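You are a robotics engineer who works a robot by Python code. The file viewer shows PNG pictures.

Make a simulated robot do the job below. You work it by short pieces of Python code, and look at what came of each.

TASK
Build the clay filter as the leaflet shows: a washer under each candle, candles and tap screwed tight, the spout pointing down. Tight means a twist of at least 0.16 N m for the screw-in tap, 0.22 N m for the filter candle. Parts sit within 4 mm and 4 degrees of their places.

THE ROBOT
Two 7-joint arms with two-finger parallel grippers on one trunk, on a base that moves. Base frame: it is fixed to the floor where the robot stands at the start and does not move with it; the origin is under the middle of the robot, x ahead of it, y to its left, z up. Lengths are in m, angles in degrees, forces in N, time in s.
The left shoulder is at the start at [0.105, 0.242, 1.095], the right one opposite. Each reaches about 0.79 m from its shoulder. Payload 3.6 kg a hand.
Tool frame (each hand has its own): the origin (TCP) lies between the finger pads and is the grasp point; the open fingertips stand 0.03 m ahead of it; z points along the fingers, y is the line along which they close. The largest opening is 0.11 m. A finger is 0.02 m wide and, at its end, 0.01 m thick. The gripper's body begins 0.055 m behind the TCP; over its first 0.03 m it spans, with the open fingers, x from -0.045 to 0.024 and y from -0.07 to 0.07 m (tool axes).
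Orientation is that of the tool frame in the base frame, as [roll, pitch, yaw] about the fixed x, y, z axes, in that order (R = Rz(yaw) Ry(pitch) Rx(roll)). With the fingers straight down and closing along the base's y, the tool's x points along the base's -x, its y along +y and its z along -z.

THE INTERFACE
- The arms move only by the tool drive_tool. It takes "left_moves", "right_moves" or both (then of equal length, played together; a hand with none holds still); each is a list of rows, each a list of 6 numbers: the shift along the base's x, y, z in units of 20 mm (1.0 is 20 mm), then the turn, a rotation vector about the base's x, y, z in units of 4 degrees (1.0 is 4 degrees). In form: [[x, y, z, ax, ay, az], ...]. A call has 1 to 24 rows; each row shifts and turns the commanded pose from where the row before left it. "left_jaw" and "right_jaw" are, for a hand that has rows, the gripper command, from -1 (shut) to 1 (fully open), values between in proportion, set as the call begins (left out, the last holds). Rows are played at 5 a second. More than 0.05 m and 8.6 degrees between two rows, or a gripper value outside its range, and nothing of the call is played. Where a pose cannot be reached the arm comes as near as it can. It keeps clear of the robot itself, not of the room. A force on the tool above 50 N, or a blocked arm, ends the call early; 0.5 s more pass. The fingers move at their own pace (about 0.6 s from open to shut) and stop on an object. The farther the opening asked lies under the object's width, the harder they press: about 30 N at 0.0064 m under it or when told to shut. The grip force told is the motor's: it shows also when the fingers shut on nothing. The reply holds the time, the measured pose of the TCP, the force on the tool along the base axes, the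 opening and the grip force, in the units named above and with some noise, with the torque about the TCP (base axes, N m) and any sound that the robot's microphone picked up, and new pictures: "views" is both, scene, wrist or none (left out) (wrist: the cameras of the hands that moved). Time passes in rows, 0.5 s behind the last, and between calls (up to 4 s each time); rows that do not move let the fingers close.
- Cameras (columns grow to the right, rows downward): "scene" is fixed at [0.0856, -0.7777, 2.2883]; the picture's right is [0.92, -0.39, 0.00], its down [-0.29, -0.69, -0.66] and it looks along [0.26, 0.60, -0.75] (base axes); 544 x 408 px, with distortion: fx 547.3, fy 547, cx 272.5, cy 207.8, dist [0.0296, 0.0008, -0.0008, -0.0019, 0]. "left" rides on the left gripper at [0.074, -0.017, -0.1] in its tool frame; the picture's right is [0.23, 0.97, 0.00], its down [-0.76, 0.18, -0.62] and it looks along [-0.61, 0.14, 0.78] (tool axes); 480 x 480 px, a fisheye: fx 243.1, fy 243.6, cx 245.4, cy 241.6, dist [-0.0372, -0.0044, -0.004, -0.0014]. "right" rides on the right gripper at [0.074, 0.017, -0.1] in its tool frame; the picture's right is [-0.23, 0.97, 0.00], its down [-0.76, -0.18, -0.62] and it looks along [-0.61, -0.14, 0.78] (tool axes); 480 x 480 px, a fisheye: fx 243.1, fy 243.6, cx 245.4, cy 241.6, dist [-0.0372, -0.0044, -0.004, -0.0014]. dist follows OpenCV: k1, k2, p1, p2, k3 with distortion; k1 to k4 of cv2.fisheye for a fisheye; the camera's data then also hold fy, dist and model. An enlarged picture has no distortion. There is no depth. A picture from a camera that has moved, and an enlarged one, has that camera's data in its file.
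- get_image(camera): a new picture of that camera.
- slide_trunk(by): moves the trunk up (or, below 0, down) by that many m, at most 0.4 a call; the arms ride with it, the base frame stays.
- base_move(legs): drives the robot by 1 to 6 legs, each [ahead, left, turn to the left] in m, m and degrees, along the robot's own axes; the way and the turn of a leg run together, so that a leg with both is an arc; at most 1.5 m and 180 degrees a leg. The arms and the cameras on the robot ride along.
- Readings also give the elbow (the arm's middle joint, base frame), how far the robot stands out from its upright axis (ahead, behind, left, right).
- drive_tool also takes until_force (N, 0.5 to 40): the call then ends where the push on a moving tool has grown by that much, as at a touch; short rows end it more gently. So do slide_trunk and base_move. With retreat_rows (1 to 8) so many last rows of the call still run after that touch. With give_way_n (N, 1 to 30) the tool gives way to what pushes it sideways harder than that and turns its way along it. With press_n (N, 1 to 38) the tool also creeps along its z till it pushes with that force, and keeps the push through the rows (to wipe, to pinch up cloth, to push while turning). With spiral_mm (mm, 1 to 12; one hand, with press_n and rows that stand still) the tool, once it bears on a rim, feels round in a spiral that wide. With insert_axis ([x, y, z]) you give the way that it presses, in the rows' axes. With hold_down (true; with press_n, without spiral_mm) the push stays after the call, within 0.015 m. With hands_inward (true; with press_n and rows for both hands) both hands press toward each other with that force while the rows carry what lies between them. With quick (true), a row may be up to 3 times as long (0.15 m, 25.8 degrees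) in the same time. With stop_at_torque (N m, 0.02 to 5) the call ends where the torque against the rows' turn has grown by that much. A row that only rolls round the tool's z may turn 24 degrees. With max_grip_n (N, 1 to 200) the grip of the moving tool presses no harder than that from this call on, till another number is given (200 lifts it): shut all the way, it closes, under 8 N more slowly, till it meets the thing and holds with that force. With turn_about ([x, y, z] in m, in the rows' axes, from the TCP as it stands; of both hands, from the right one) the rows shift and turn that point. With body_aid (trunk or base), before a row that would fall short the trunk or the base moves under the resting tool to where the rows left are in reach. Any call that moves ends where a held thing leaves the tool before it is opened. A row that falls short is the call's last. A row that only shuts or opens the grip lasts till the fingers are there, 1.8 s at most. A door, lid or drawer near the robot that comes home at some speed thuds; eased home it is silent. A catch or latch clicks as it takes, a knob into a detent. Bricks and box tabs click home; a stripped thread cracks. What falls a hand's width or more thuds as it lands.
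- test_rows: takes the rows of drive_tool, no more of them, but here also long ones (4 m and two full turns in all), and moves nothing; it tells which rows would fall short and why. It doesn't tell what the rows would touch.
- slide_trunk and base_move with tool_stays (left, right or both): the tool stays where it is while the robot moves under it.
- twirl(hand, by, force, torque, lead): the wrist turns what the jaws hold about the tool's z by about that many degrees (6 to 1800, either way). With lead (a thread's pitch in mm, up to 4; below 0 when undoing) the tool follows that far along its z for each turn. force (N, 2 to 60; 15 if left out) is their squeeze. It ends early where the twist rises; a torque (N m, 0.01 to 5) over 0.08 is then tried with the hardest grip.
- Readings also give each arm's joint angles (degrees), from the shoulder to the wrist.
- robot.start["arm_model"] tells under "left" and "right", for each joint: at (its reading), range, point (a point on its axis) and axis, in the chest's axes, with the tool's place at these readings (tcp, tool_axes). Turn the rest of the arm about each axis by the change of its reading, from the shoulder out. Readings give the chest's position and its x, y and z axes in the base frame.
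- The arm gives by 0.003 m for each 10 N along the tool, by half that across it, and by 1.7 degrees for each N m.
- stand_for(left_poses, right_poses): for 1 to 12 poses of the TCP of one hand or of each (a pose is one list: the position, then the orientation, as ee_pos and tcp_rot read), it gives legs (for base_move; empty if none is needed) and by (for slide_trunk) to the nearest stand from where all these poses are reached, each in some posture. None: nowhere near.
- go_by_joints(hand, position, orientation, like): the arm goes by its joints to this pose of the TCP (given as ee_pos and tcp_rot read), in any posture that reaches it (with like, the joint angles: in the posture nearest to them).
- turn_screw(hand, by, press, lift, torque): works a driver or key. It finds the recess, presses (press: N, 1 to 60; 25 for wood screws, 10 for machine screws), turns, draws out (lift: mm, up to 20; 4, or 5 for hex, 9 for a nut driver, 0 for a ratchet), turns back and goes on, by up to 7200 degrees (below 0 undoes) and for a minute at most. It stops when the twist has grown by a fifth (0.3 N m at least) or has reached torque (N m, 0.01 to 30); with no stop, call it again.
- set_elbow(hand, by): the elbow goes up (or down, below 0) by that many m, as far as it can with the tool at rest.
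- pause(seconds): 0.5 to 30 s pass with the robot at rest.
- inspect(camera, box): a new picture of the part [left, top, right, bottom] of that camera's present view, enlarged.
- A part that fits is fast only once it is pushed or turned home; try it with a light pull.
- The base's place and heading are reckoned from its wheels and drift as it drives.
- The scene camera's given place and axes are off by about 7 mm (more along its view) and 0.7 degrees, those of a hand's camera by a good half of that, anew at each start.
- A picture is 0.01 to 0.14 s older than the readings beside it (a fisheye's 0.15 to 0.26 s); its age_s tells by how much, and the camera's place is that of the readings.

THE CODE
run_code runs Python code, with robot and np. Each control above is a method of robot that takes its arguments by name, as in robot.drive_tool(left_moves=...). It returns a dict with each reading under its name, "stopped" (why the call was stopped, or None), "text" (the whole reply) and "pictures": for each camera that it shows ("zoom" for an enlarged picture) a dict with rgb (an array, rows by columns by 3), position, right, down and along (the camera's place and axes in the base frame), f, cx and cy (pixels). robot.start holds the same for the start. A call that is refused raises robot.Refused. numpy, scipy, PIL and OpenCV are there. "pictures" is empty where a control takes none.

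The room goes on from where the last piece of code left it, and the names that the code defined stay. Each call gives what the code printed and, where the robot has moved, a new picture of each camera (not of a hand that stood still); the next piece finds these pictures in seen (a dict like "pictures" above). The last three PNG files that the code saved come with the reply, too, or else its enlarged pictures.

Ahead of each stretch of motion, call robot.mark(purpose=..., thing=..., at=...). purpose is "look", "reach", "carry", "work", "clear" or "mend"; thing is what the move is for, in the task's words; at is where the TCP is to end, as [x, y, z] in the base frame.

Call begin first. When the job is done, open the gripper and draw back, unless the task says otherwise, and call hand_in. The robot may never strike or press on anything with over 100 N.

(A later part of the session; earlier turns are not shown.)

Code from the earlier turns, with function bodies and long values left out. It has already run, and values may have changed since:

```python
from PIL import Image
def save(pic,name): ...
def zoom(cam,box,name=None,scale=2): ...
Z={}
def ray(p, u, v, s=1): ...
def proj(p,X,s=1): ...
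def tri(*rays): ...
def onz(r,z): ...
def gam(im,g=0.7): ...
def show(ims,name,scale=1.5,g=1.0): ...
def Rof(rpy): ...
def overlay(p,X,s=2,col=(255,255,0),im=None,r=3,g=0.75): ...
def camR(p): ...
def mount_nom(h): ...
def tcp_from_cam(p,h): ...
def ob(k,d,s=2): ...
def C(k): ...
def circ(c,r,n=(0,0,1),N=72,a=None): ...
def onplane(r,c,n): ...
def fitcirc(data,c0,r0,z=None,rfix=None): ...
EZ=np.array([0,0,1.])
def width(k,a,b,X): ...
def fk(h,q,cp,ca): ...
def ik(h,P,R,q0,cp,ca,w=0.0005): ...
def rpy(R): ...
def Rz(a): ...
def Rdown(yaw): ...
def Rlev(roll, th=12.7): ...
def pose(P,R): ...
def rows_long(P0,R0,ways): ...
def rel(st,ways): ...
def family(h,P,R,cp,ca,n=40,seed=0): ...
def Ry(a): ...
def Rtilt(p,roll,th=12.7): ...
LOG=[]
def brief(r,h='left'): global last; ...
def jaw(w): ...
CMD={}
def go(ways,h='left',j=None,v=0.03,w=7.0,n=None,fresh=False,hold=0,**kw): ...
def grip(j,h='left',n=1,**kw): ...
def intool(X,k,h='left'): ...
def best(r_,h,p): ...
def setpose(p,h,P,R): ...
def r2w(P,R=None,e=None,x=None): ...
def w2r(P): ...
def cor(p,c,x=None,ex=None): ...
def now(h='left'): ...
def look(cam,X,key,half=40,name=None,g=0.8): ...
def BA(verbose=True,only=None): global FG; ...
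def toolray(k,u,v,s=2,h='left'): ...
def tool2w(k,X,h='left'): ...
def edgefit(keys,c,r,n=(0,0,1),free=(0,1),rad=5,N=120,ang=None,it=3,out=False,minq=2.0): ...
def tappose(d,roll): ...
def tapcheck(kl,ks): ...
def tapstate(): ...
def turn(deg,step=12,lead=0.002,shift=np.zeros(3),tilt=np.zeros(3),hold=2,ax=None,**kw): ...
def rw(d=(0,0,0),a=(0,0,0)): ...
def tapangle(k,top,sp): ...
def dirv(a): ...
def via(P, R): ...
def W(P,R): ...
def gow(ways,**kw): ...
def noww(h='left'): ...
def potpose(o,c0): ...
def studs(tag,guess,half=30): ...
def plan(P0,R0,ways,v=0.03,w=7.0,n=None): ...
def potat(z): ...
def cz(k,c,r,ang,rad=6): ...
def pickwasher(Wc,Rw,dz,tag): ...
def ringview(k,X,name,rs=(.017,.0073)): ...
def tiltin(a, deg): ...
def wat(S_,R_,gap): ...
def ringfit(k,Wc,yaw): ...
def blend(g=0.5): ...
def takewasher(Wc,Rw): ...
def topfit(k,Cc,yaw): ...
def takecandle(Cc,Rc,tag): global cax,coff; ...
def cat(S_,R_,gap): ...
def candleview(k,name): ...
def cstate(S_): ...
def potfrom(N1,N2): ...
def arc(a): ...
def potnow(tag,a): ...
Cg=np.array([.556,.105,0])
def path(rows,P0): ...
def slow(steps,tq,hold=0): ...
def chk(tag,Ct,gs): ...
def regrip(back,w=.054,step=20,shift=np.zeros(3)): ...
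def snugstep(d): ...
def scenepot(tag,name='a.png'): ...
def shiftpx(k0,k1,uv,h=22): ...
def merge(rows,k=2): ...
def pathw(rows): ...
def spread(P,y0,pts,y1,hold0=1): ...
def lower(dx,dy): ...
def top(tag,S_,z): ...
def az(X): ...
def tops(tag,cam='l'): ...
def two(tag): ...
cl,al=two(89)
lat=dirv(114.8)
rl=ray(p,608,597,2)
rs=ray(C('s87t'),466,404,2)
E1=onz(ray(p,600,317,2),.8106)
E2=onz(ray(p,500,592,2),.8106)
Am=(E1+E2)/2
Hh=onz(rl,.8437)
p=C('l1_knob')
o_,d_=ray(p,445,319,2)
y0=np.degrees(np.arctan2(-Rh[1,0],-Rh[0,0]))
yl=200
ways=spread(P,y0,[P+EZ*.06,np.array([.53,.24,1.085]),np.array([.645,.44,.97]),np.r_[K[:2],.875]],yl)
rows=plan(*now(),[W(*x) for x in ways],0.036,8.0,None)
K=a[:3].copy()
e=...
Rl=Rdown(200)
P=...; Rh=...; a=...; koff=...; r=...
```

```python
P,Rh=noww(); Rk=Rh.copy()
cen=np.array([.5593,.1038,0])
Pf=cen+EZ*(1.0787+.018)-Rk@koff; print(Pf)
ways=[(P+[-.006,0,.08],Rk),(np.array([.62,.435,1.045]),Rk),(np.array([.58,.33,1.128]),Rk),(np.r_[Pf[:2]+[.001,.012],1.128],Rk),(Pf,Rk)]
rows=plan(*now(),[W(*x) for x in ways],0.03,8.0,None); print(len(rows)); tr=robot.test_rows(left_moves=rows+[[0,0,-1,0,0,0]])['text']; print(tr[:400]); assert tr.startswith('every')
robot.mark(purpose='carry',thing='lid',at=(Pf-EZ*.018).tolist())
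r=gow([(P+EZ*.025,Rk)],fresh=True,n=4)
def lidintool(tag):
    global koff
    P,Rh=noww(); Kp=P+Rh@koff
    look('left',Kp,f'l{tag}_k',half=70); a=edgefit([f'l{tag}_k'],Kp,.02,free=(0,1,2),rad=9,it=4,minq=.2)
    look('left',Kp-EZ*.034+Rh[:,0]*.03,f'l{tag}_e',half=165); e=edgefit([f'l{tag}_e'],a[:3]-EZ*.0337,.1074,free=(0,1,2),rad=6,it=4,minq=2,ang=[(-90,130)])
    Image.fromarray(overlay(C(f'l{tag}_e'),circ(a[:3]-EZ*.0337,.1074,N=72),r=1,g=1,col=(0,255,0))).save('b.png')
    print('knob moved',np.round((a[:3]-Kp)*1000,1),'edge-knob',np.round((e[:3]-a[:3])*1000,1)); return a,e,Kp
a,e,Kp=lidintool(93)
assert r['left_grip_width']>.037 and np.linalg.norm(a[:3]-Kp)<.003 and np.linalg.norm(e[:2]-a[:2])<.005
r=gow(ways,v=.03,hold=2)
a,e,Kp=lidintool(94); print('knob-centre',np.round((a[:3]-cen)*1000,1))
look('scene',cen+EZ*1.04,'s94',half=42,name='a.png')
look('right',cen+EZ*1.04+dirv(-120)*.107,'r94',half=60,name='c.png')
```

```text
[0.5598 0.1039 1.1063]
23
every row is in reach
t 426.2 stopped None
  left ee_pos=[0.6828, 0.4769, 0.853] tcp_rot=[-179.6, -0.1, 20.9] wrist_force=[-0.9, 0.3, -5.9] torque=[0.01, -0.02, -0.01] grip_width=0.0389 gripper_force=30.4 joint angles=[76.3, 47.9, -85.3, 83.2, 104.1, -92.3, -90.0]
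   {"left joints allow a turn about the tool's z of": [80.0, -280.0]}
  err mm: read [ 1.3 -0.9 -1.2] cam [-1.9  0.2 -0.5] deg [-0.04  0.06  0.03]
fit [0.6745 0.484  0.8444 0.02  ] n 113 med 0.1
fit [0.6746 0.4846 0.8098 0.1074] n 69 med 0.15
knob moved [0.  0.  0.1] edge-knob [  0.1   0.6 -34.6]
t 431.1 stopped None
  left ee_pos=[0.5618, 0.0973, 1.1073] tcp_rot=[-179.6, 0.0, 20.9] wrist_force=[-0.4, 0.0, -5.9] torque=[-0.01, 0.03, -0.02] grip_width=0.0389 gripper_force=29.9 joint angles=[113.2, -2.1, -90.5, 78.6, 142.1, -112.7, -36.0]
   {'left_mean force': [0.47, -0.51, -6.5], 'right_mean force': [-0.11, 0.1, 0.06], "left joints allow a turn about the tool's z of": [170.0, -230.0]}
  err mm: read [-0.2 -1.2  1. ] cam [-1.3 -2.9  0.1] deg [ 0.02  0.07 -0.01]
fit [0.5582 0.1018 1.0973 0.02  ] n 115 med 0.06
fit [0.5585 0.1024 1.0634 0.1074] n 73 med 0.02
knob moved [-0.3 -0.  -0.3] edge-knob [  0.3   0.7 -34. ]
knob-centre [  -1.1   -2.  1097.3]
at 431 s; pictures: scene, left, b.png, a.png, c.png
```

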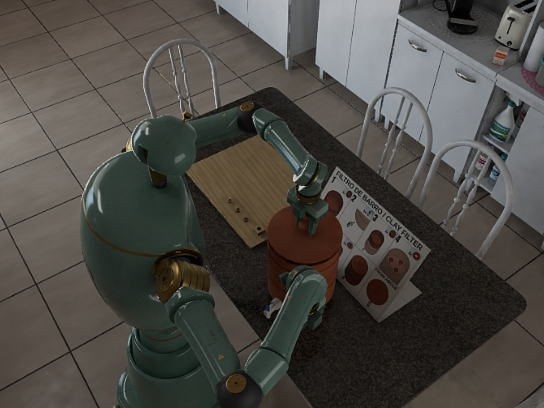

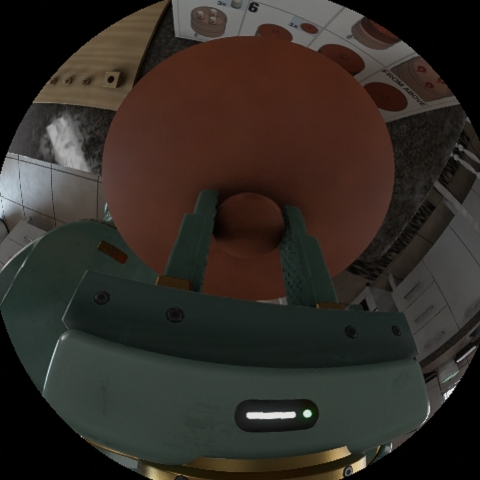

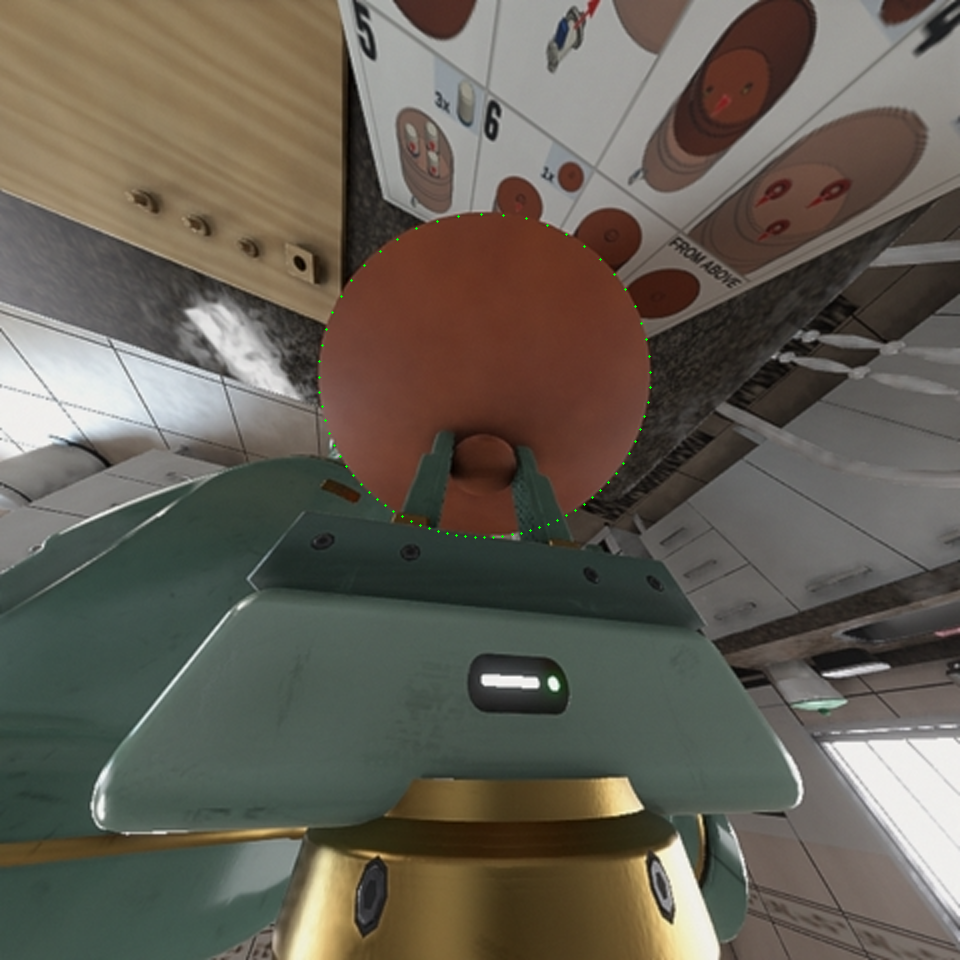

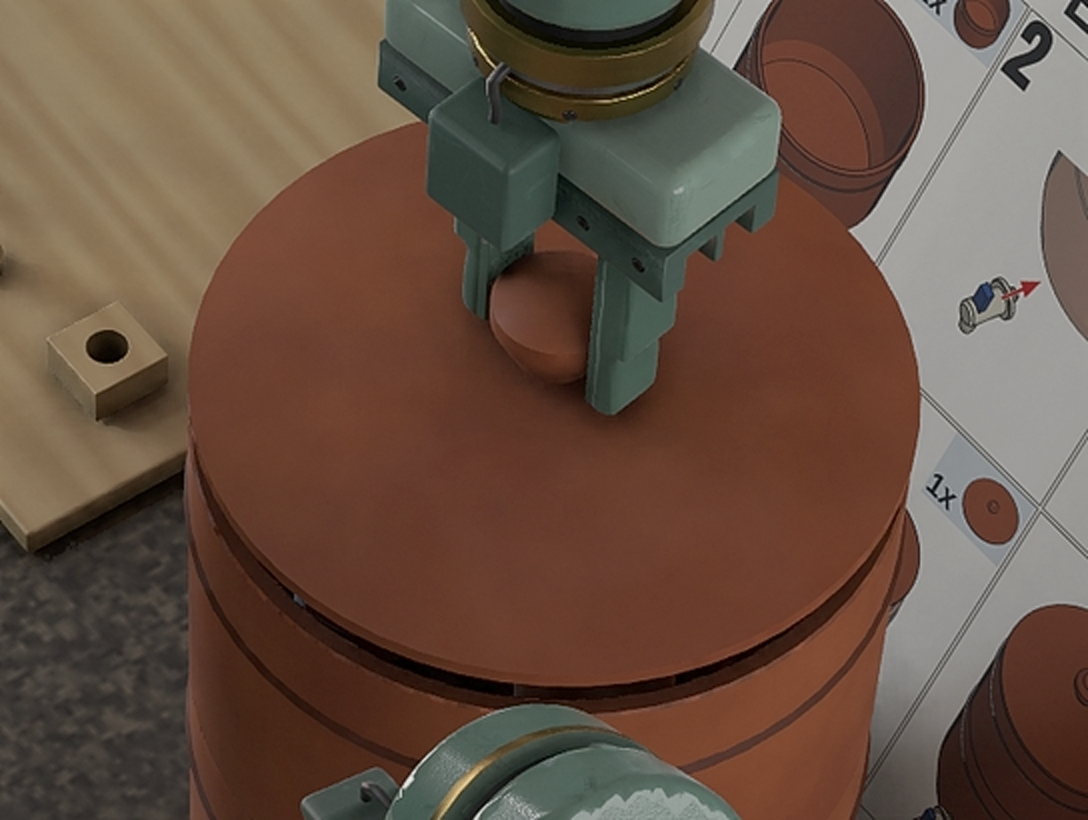

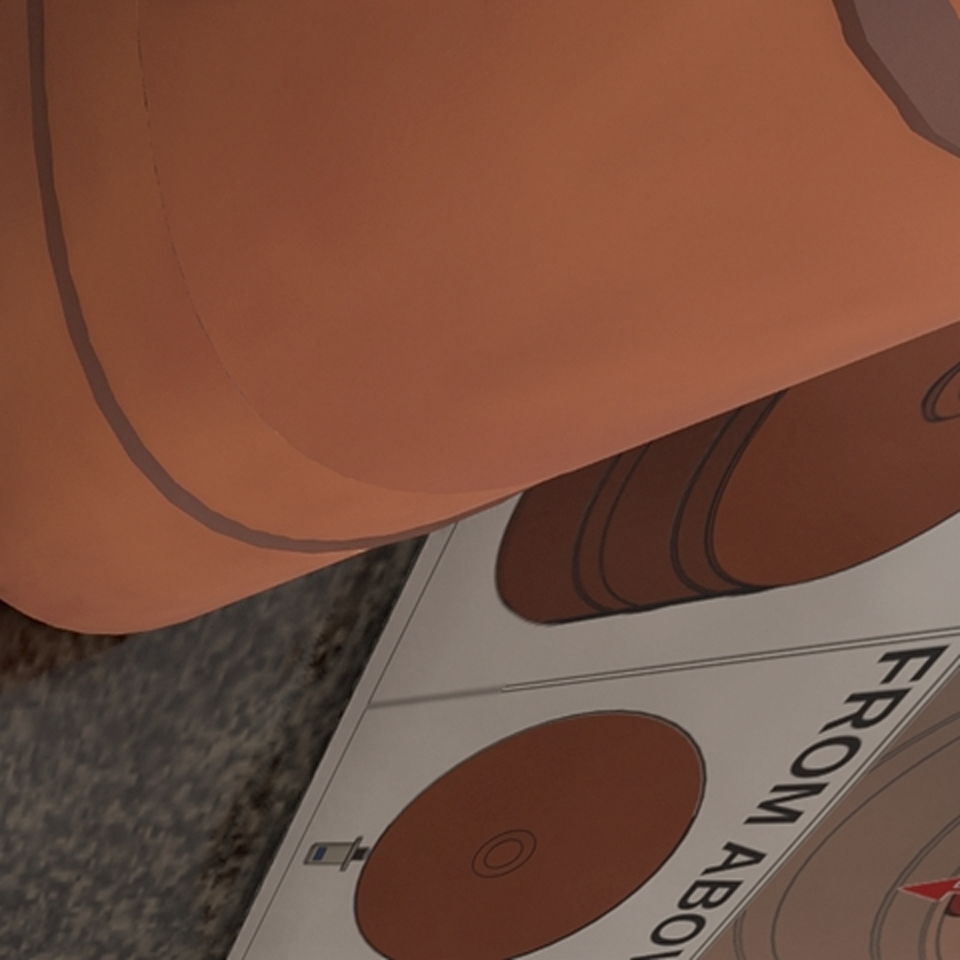

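```python
es=edgefit(['s94'],e[:3],.1074,free=(0,1),rad=6,it=4,minq=2,ang=[(-20,28),(92,160)],N=240)
off=((es[:2]+e[:2])/2-cen[:2])*1000; print(off); assert np.linalg.norm(off)<3.5
dx,dy=-off*.7
dz=[3,3,3,2.5,2,2,1.5,1.5,1.5,1.5,1.5]
rows=[[dx/20/2 if i<2 else 0,dy/20/2 if i<2 else 0,-z/20,0,0,0] for i,z in enumerate(dz)]
r=robot.drive_tool(left_moves=rows,until_force=6); brief(r); CMD['left']=now()
a,e,Kp=lidintool(95); print('knob-centre',np.round((a[:3]-cen)*1000,1))
look('scene',cen+EZ*1.04,'s95',half=42,name='a.png')
es=edgefit(['s95'],np.r_[e[:2],a[2]-.034],.1074,free=(0,1),rad=6,it=4,minq=2,ang=[(-20,28),(92,160)],N=240); print((es[:2]-cen[:2])*1000)
```

```text
fit [0.5583 0.1019 1.0634 0.1074] n 76 med 0.19
[-0.8791 -1.6628]
t 433.8 stopped stopped in row 11 (left hand): the force on the tool changed by as much as was asked; the commanded pose now lies on the row's line, as far along as the tool got
  left ee_pos=[0.5622, 0.0978, 1.0892] tcp_rot=[-179.6, -0.1, 20.9] wrist_force=[-0.5, 0.7, -4.3] torque=[-0.25, 0.04, -0.04] grip_width=0.0389 gripper_force=29.5 joint angles=[110.9, -1.5, -91.1, 80.1, 139.2, -111.1, -36.2]
   {"left joints allow a turn about the tool's z of": [170.0, -240.0], 'stopped in row 11 (left hand)': "the force on the tool changed by as much as was asked; the commanded pose now lies on the row's line, as far along as the tool got"}
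fit [0.5585 0.1036 1.079  0.02  ] n 114 med 0.08
fit [0.5587 0.1042 1.0449 0.1074] n 73 med 0.02
knob moved [-0.2 -0.  -0.2] edge-knob [  0.2   0.6 -34.1]
knob-centre [  -0.8   -0.2 1079. ]
fit [0.5589 0.1041 1.045  0.1074] n 78 med 0.18
[-0.3523  0.2808]
at 434 s; pictures: scene, left, b.png, a.png
```

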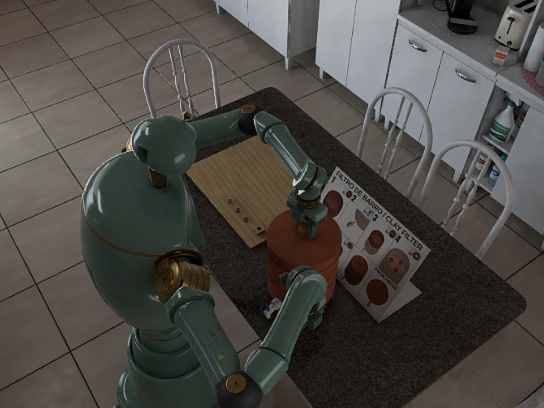

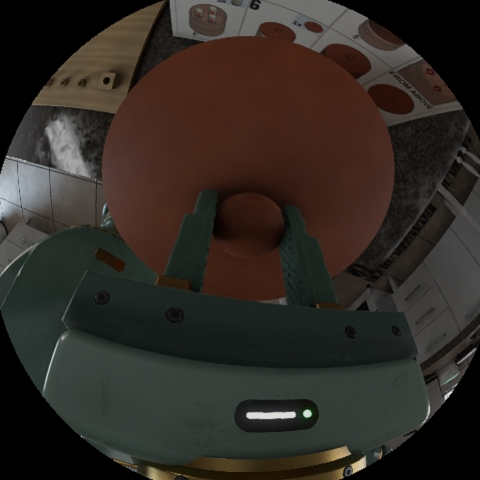

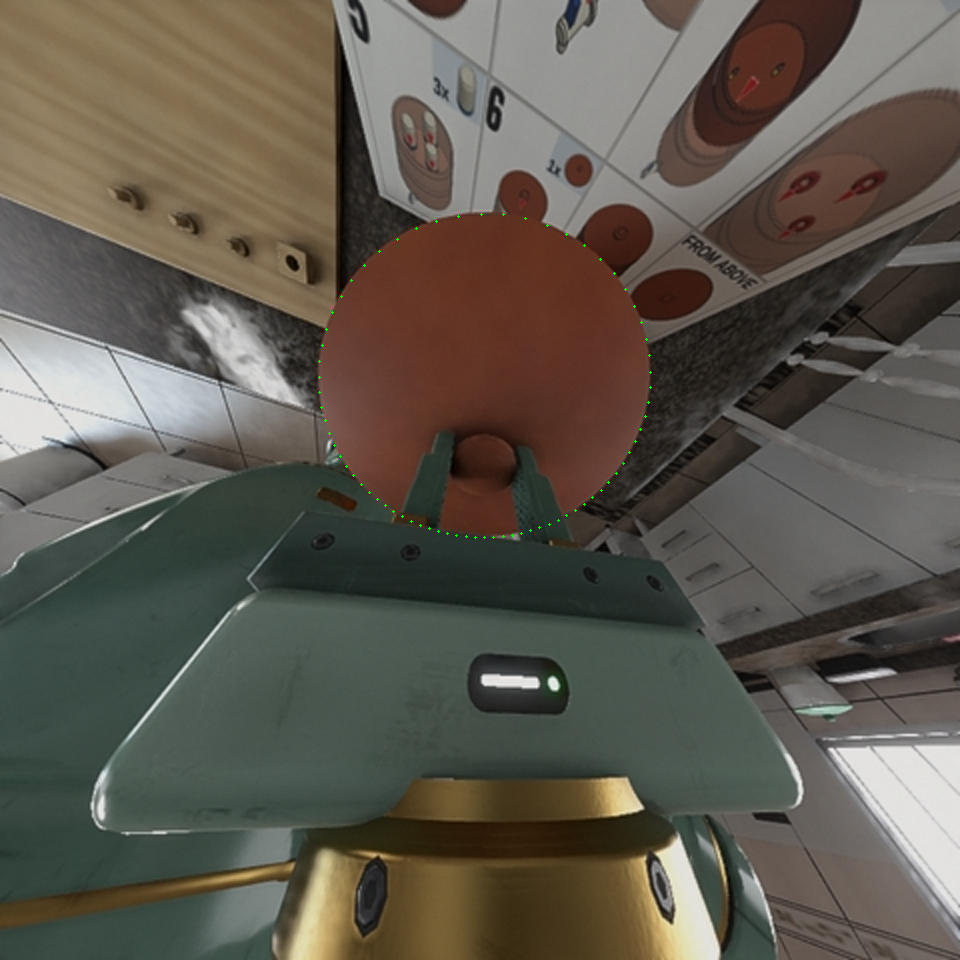

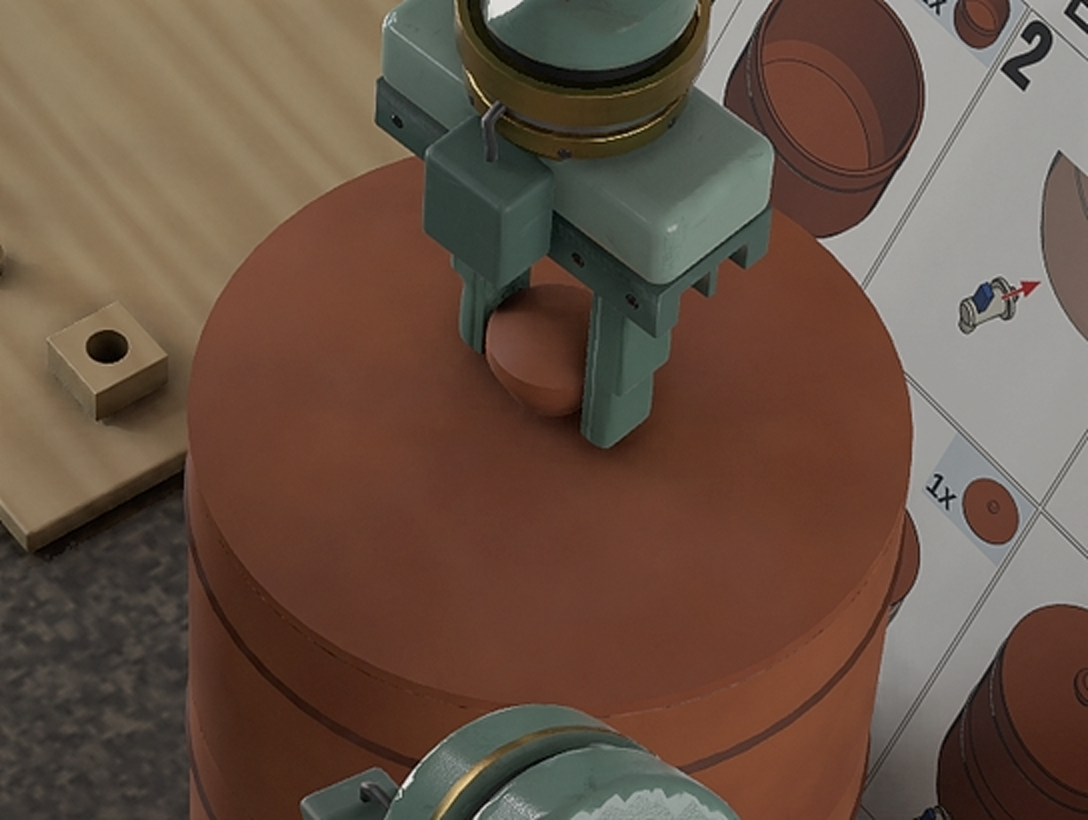

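```python
P,Rh=noww(); Pe=np.array([.52,.34,1.19])
robot.mark(purpose='clear',thing='lid',at=Pe.tolist())
r=grip(jaw(.075),n=1); assert r['left_grip_width']>.055
r=gow([(P+EZ*.06,Rh),(Pe,Rh)],fresh=True,v=.03,j=1.0,hold=2)
brief(r,'both')
look('scene',cen+EZ*1.04,'s96',half=42)
es=edgefit(['s96'],np.r_[cen[:2],1.045],.1074,free=(0,1),rad=6,it=4,minq=2,ang=[(-20,160)],N=240); print('lid off mm',(es[:2]-cen[:2])*1000)
ek=edgefit(['s96'],np.r_[cen[:2],1.079],.02,free=(0,1),rad=4,it=4,minq=.5,ang=[(160,340)],N=120); print('knob off mm',(ek[:2]-cen[:2])*1000)
scenepot('96b'); print('tap shift px',shiftpx('s88','s96b',(385,700),25))
look('right',Cg+EZ*.921+dirv(-110)*.107,'r96',half=40)
look('left',cen+EZ*.97,'l96',half=90)
show([Z['r96']['rgb'],Z['l96']['rgb']],'b.png',1.6,.7)
show([robot.start['pictures']['scene']['rgb'],robot.get_image(camera='scene')['pictures']['scene']['rgb']],'c.png',1.6,.7)
print([ (x.get('t'),k,x[k]) for x in LOG for k in x if 'sound' in k or 'hear' in k or 'mic' in k])
```

```text
t 434.6 stopped None
  left ee_pos=[0.5623, 0.0975, 1.0895] tcp_rot=[-179.6, -0.1, 20.9] wrist_force=[0.0, 0.3, -0.8] torque=[0.0, 0.01, 0.02] grip_width=0.0751 gripper_force=0.1 joint angles=[110.9, -1.6, -91.1, 79.9, 139.2, -111.2, -36.3]
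   {'left_mean force': [0.0, 0.18, -0.77], 'right_mean force': [-0.2, 0.15, 0.22], "left joints allow a turn about the tool's z of": [170.0, -240.0]}
t 437.5 stopped None
  left ee_pos=[0.5263, 0.3348, 1.1883] tcp_rot=[-179.8, -0.1, 20.9] wrist_force=[-0.4, 0.3, 0.7] torque=[0.03, 0.0, -0.01] grip_width=0.1099 gripper_force=0.1 joint angles=[126.4, 41.0, -88.4, 114.7, 160.9, -123.1, -35.0]
   {'left_mean force': [-0.45, 0.62, -0.5], 'right_mean force': [-0.18, 0.1, -0.09], "left joints allow a turn about the tool's z of": [140.0, -240.0]}
  err mm: read [ 1.4 -0.2 -1.7] cam [-0.4  0.1 -1.2] deg [-0.11 -0.08  0.03]
t 437.5 stopped None
  left ee_pos=[0.5263, 0.3348, 1.1883] tcp_rot=[-179.8, -0.1, 20.9] wrist_force=[-0.4, 0.3, 0.7] torque=[0.03, 0.0, -0.01] grip_width=0.1099 gripper_force=0.1 joint angles=[126.4, 41.0, -88.4, 114.7, 160.9, -123.1, -35.0]
  right ee_pos=[0.4295, -0.1669, 1.0404] tcp_rot=[-179.7, -0.1, 112.8] wrist_force=[-0.5, -0.1, 0.0] torque=[-0.02, 0.03, -0.03] grip_width=0.1102 gripper_force=0.0 joint angles=[143.5, 83.3, -130.6, 133.6, -118.5, 110.1, -105.2]
   {'left_mean force': [-0.45, 0.62, -0.5], 'right_mean force': [-0.18, 0.1, -0.09], "left joints allow a turn about the tool's z of": [140.0, -240.0]}
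fit [0.559  0.1038 1.045  0.1074] n 119 med 0.19
lid off mm [-0.3049 -0.0078]
fit [0.5591 0.1038 1.079  0.02  ] n 55 med 0.02
knob off mm [-0.201  -0.0071]
tap shift px (array([0., 0.]), np.float32(0.99682623))
[]
at 438 s; pictures: scene, left, a.png, b.png, c.png
```

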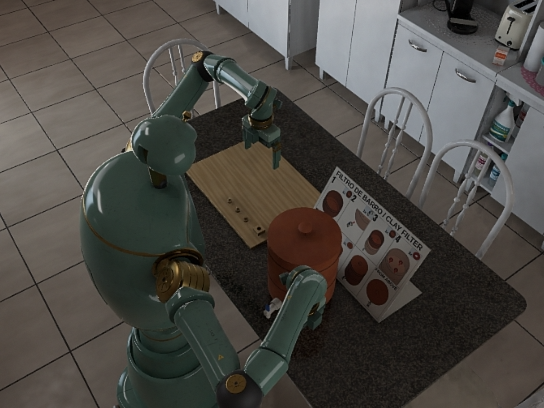

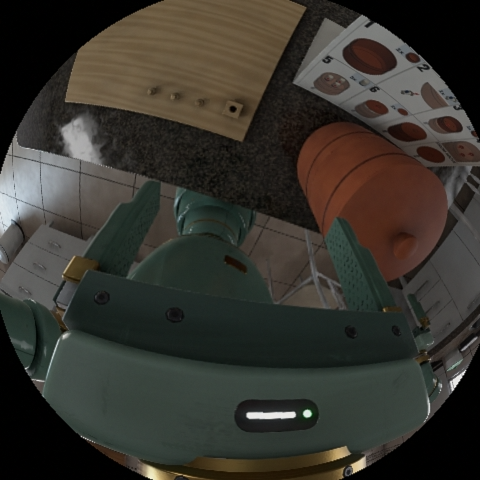

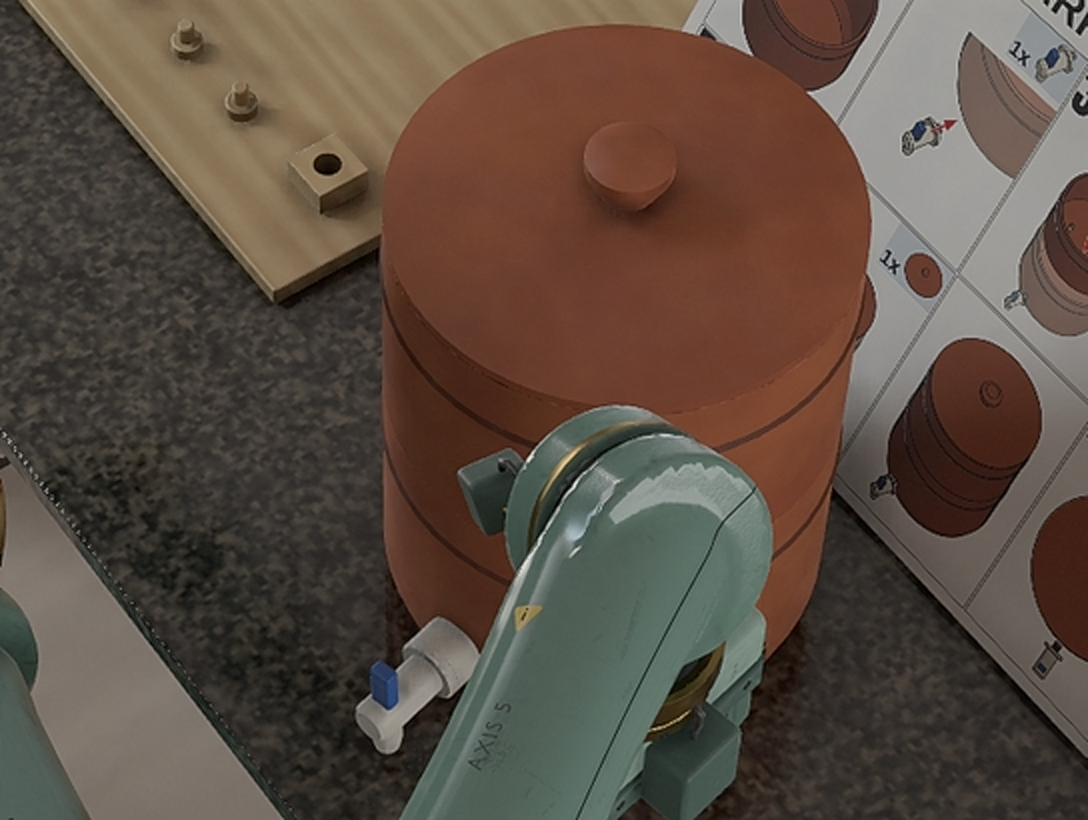

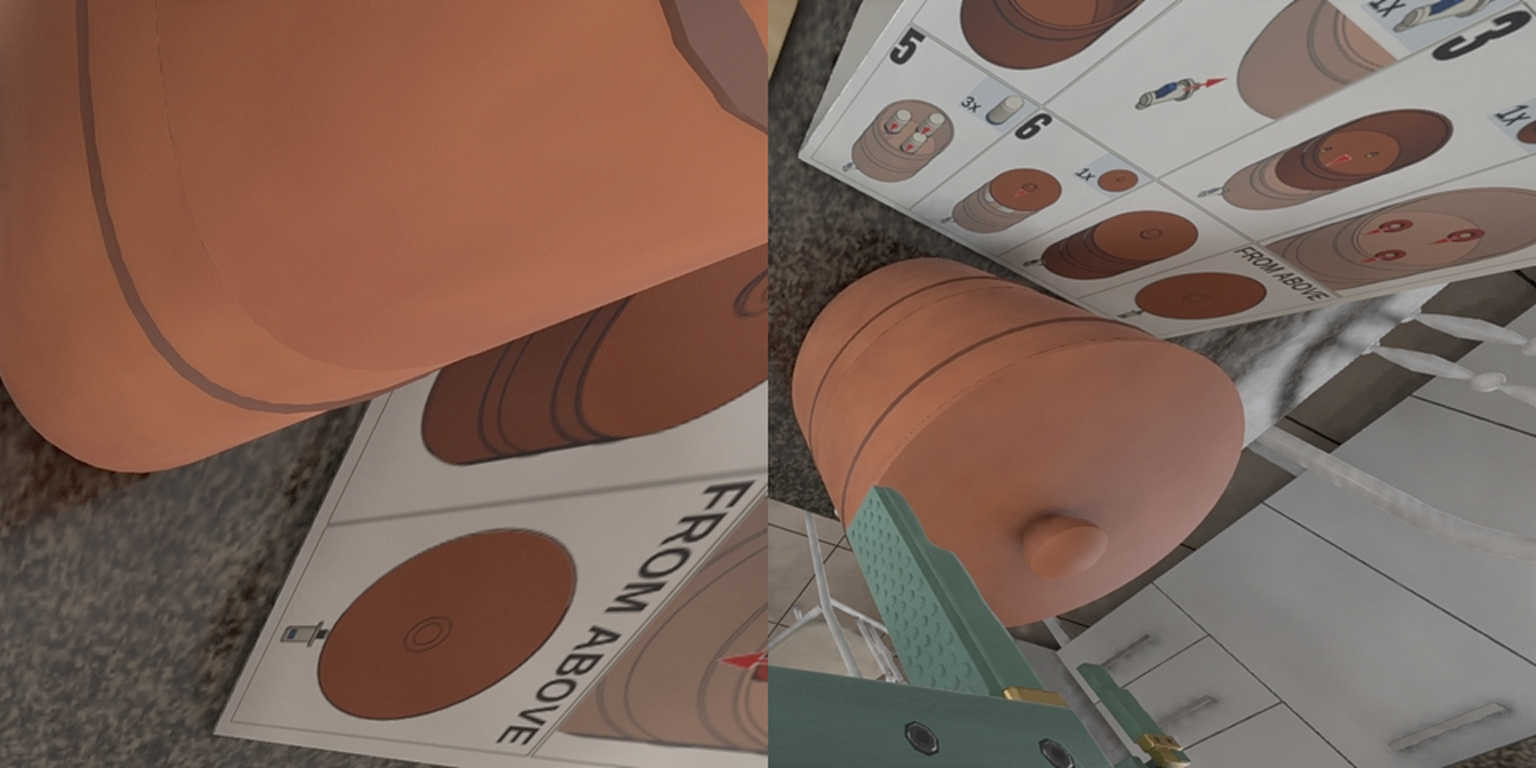

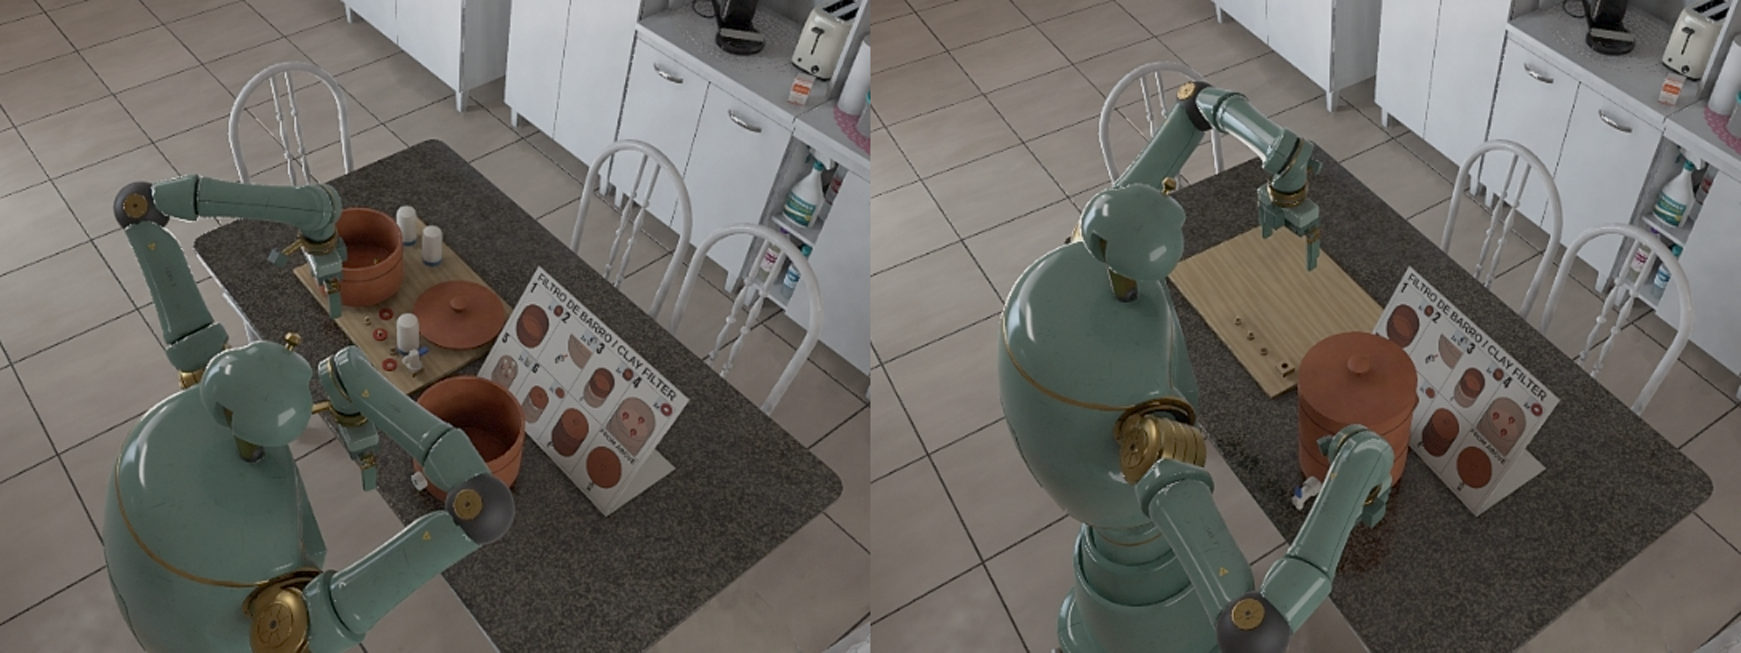

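Request:
hand_in()

```text
Handed in.
```

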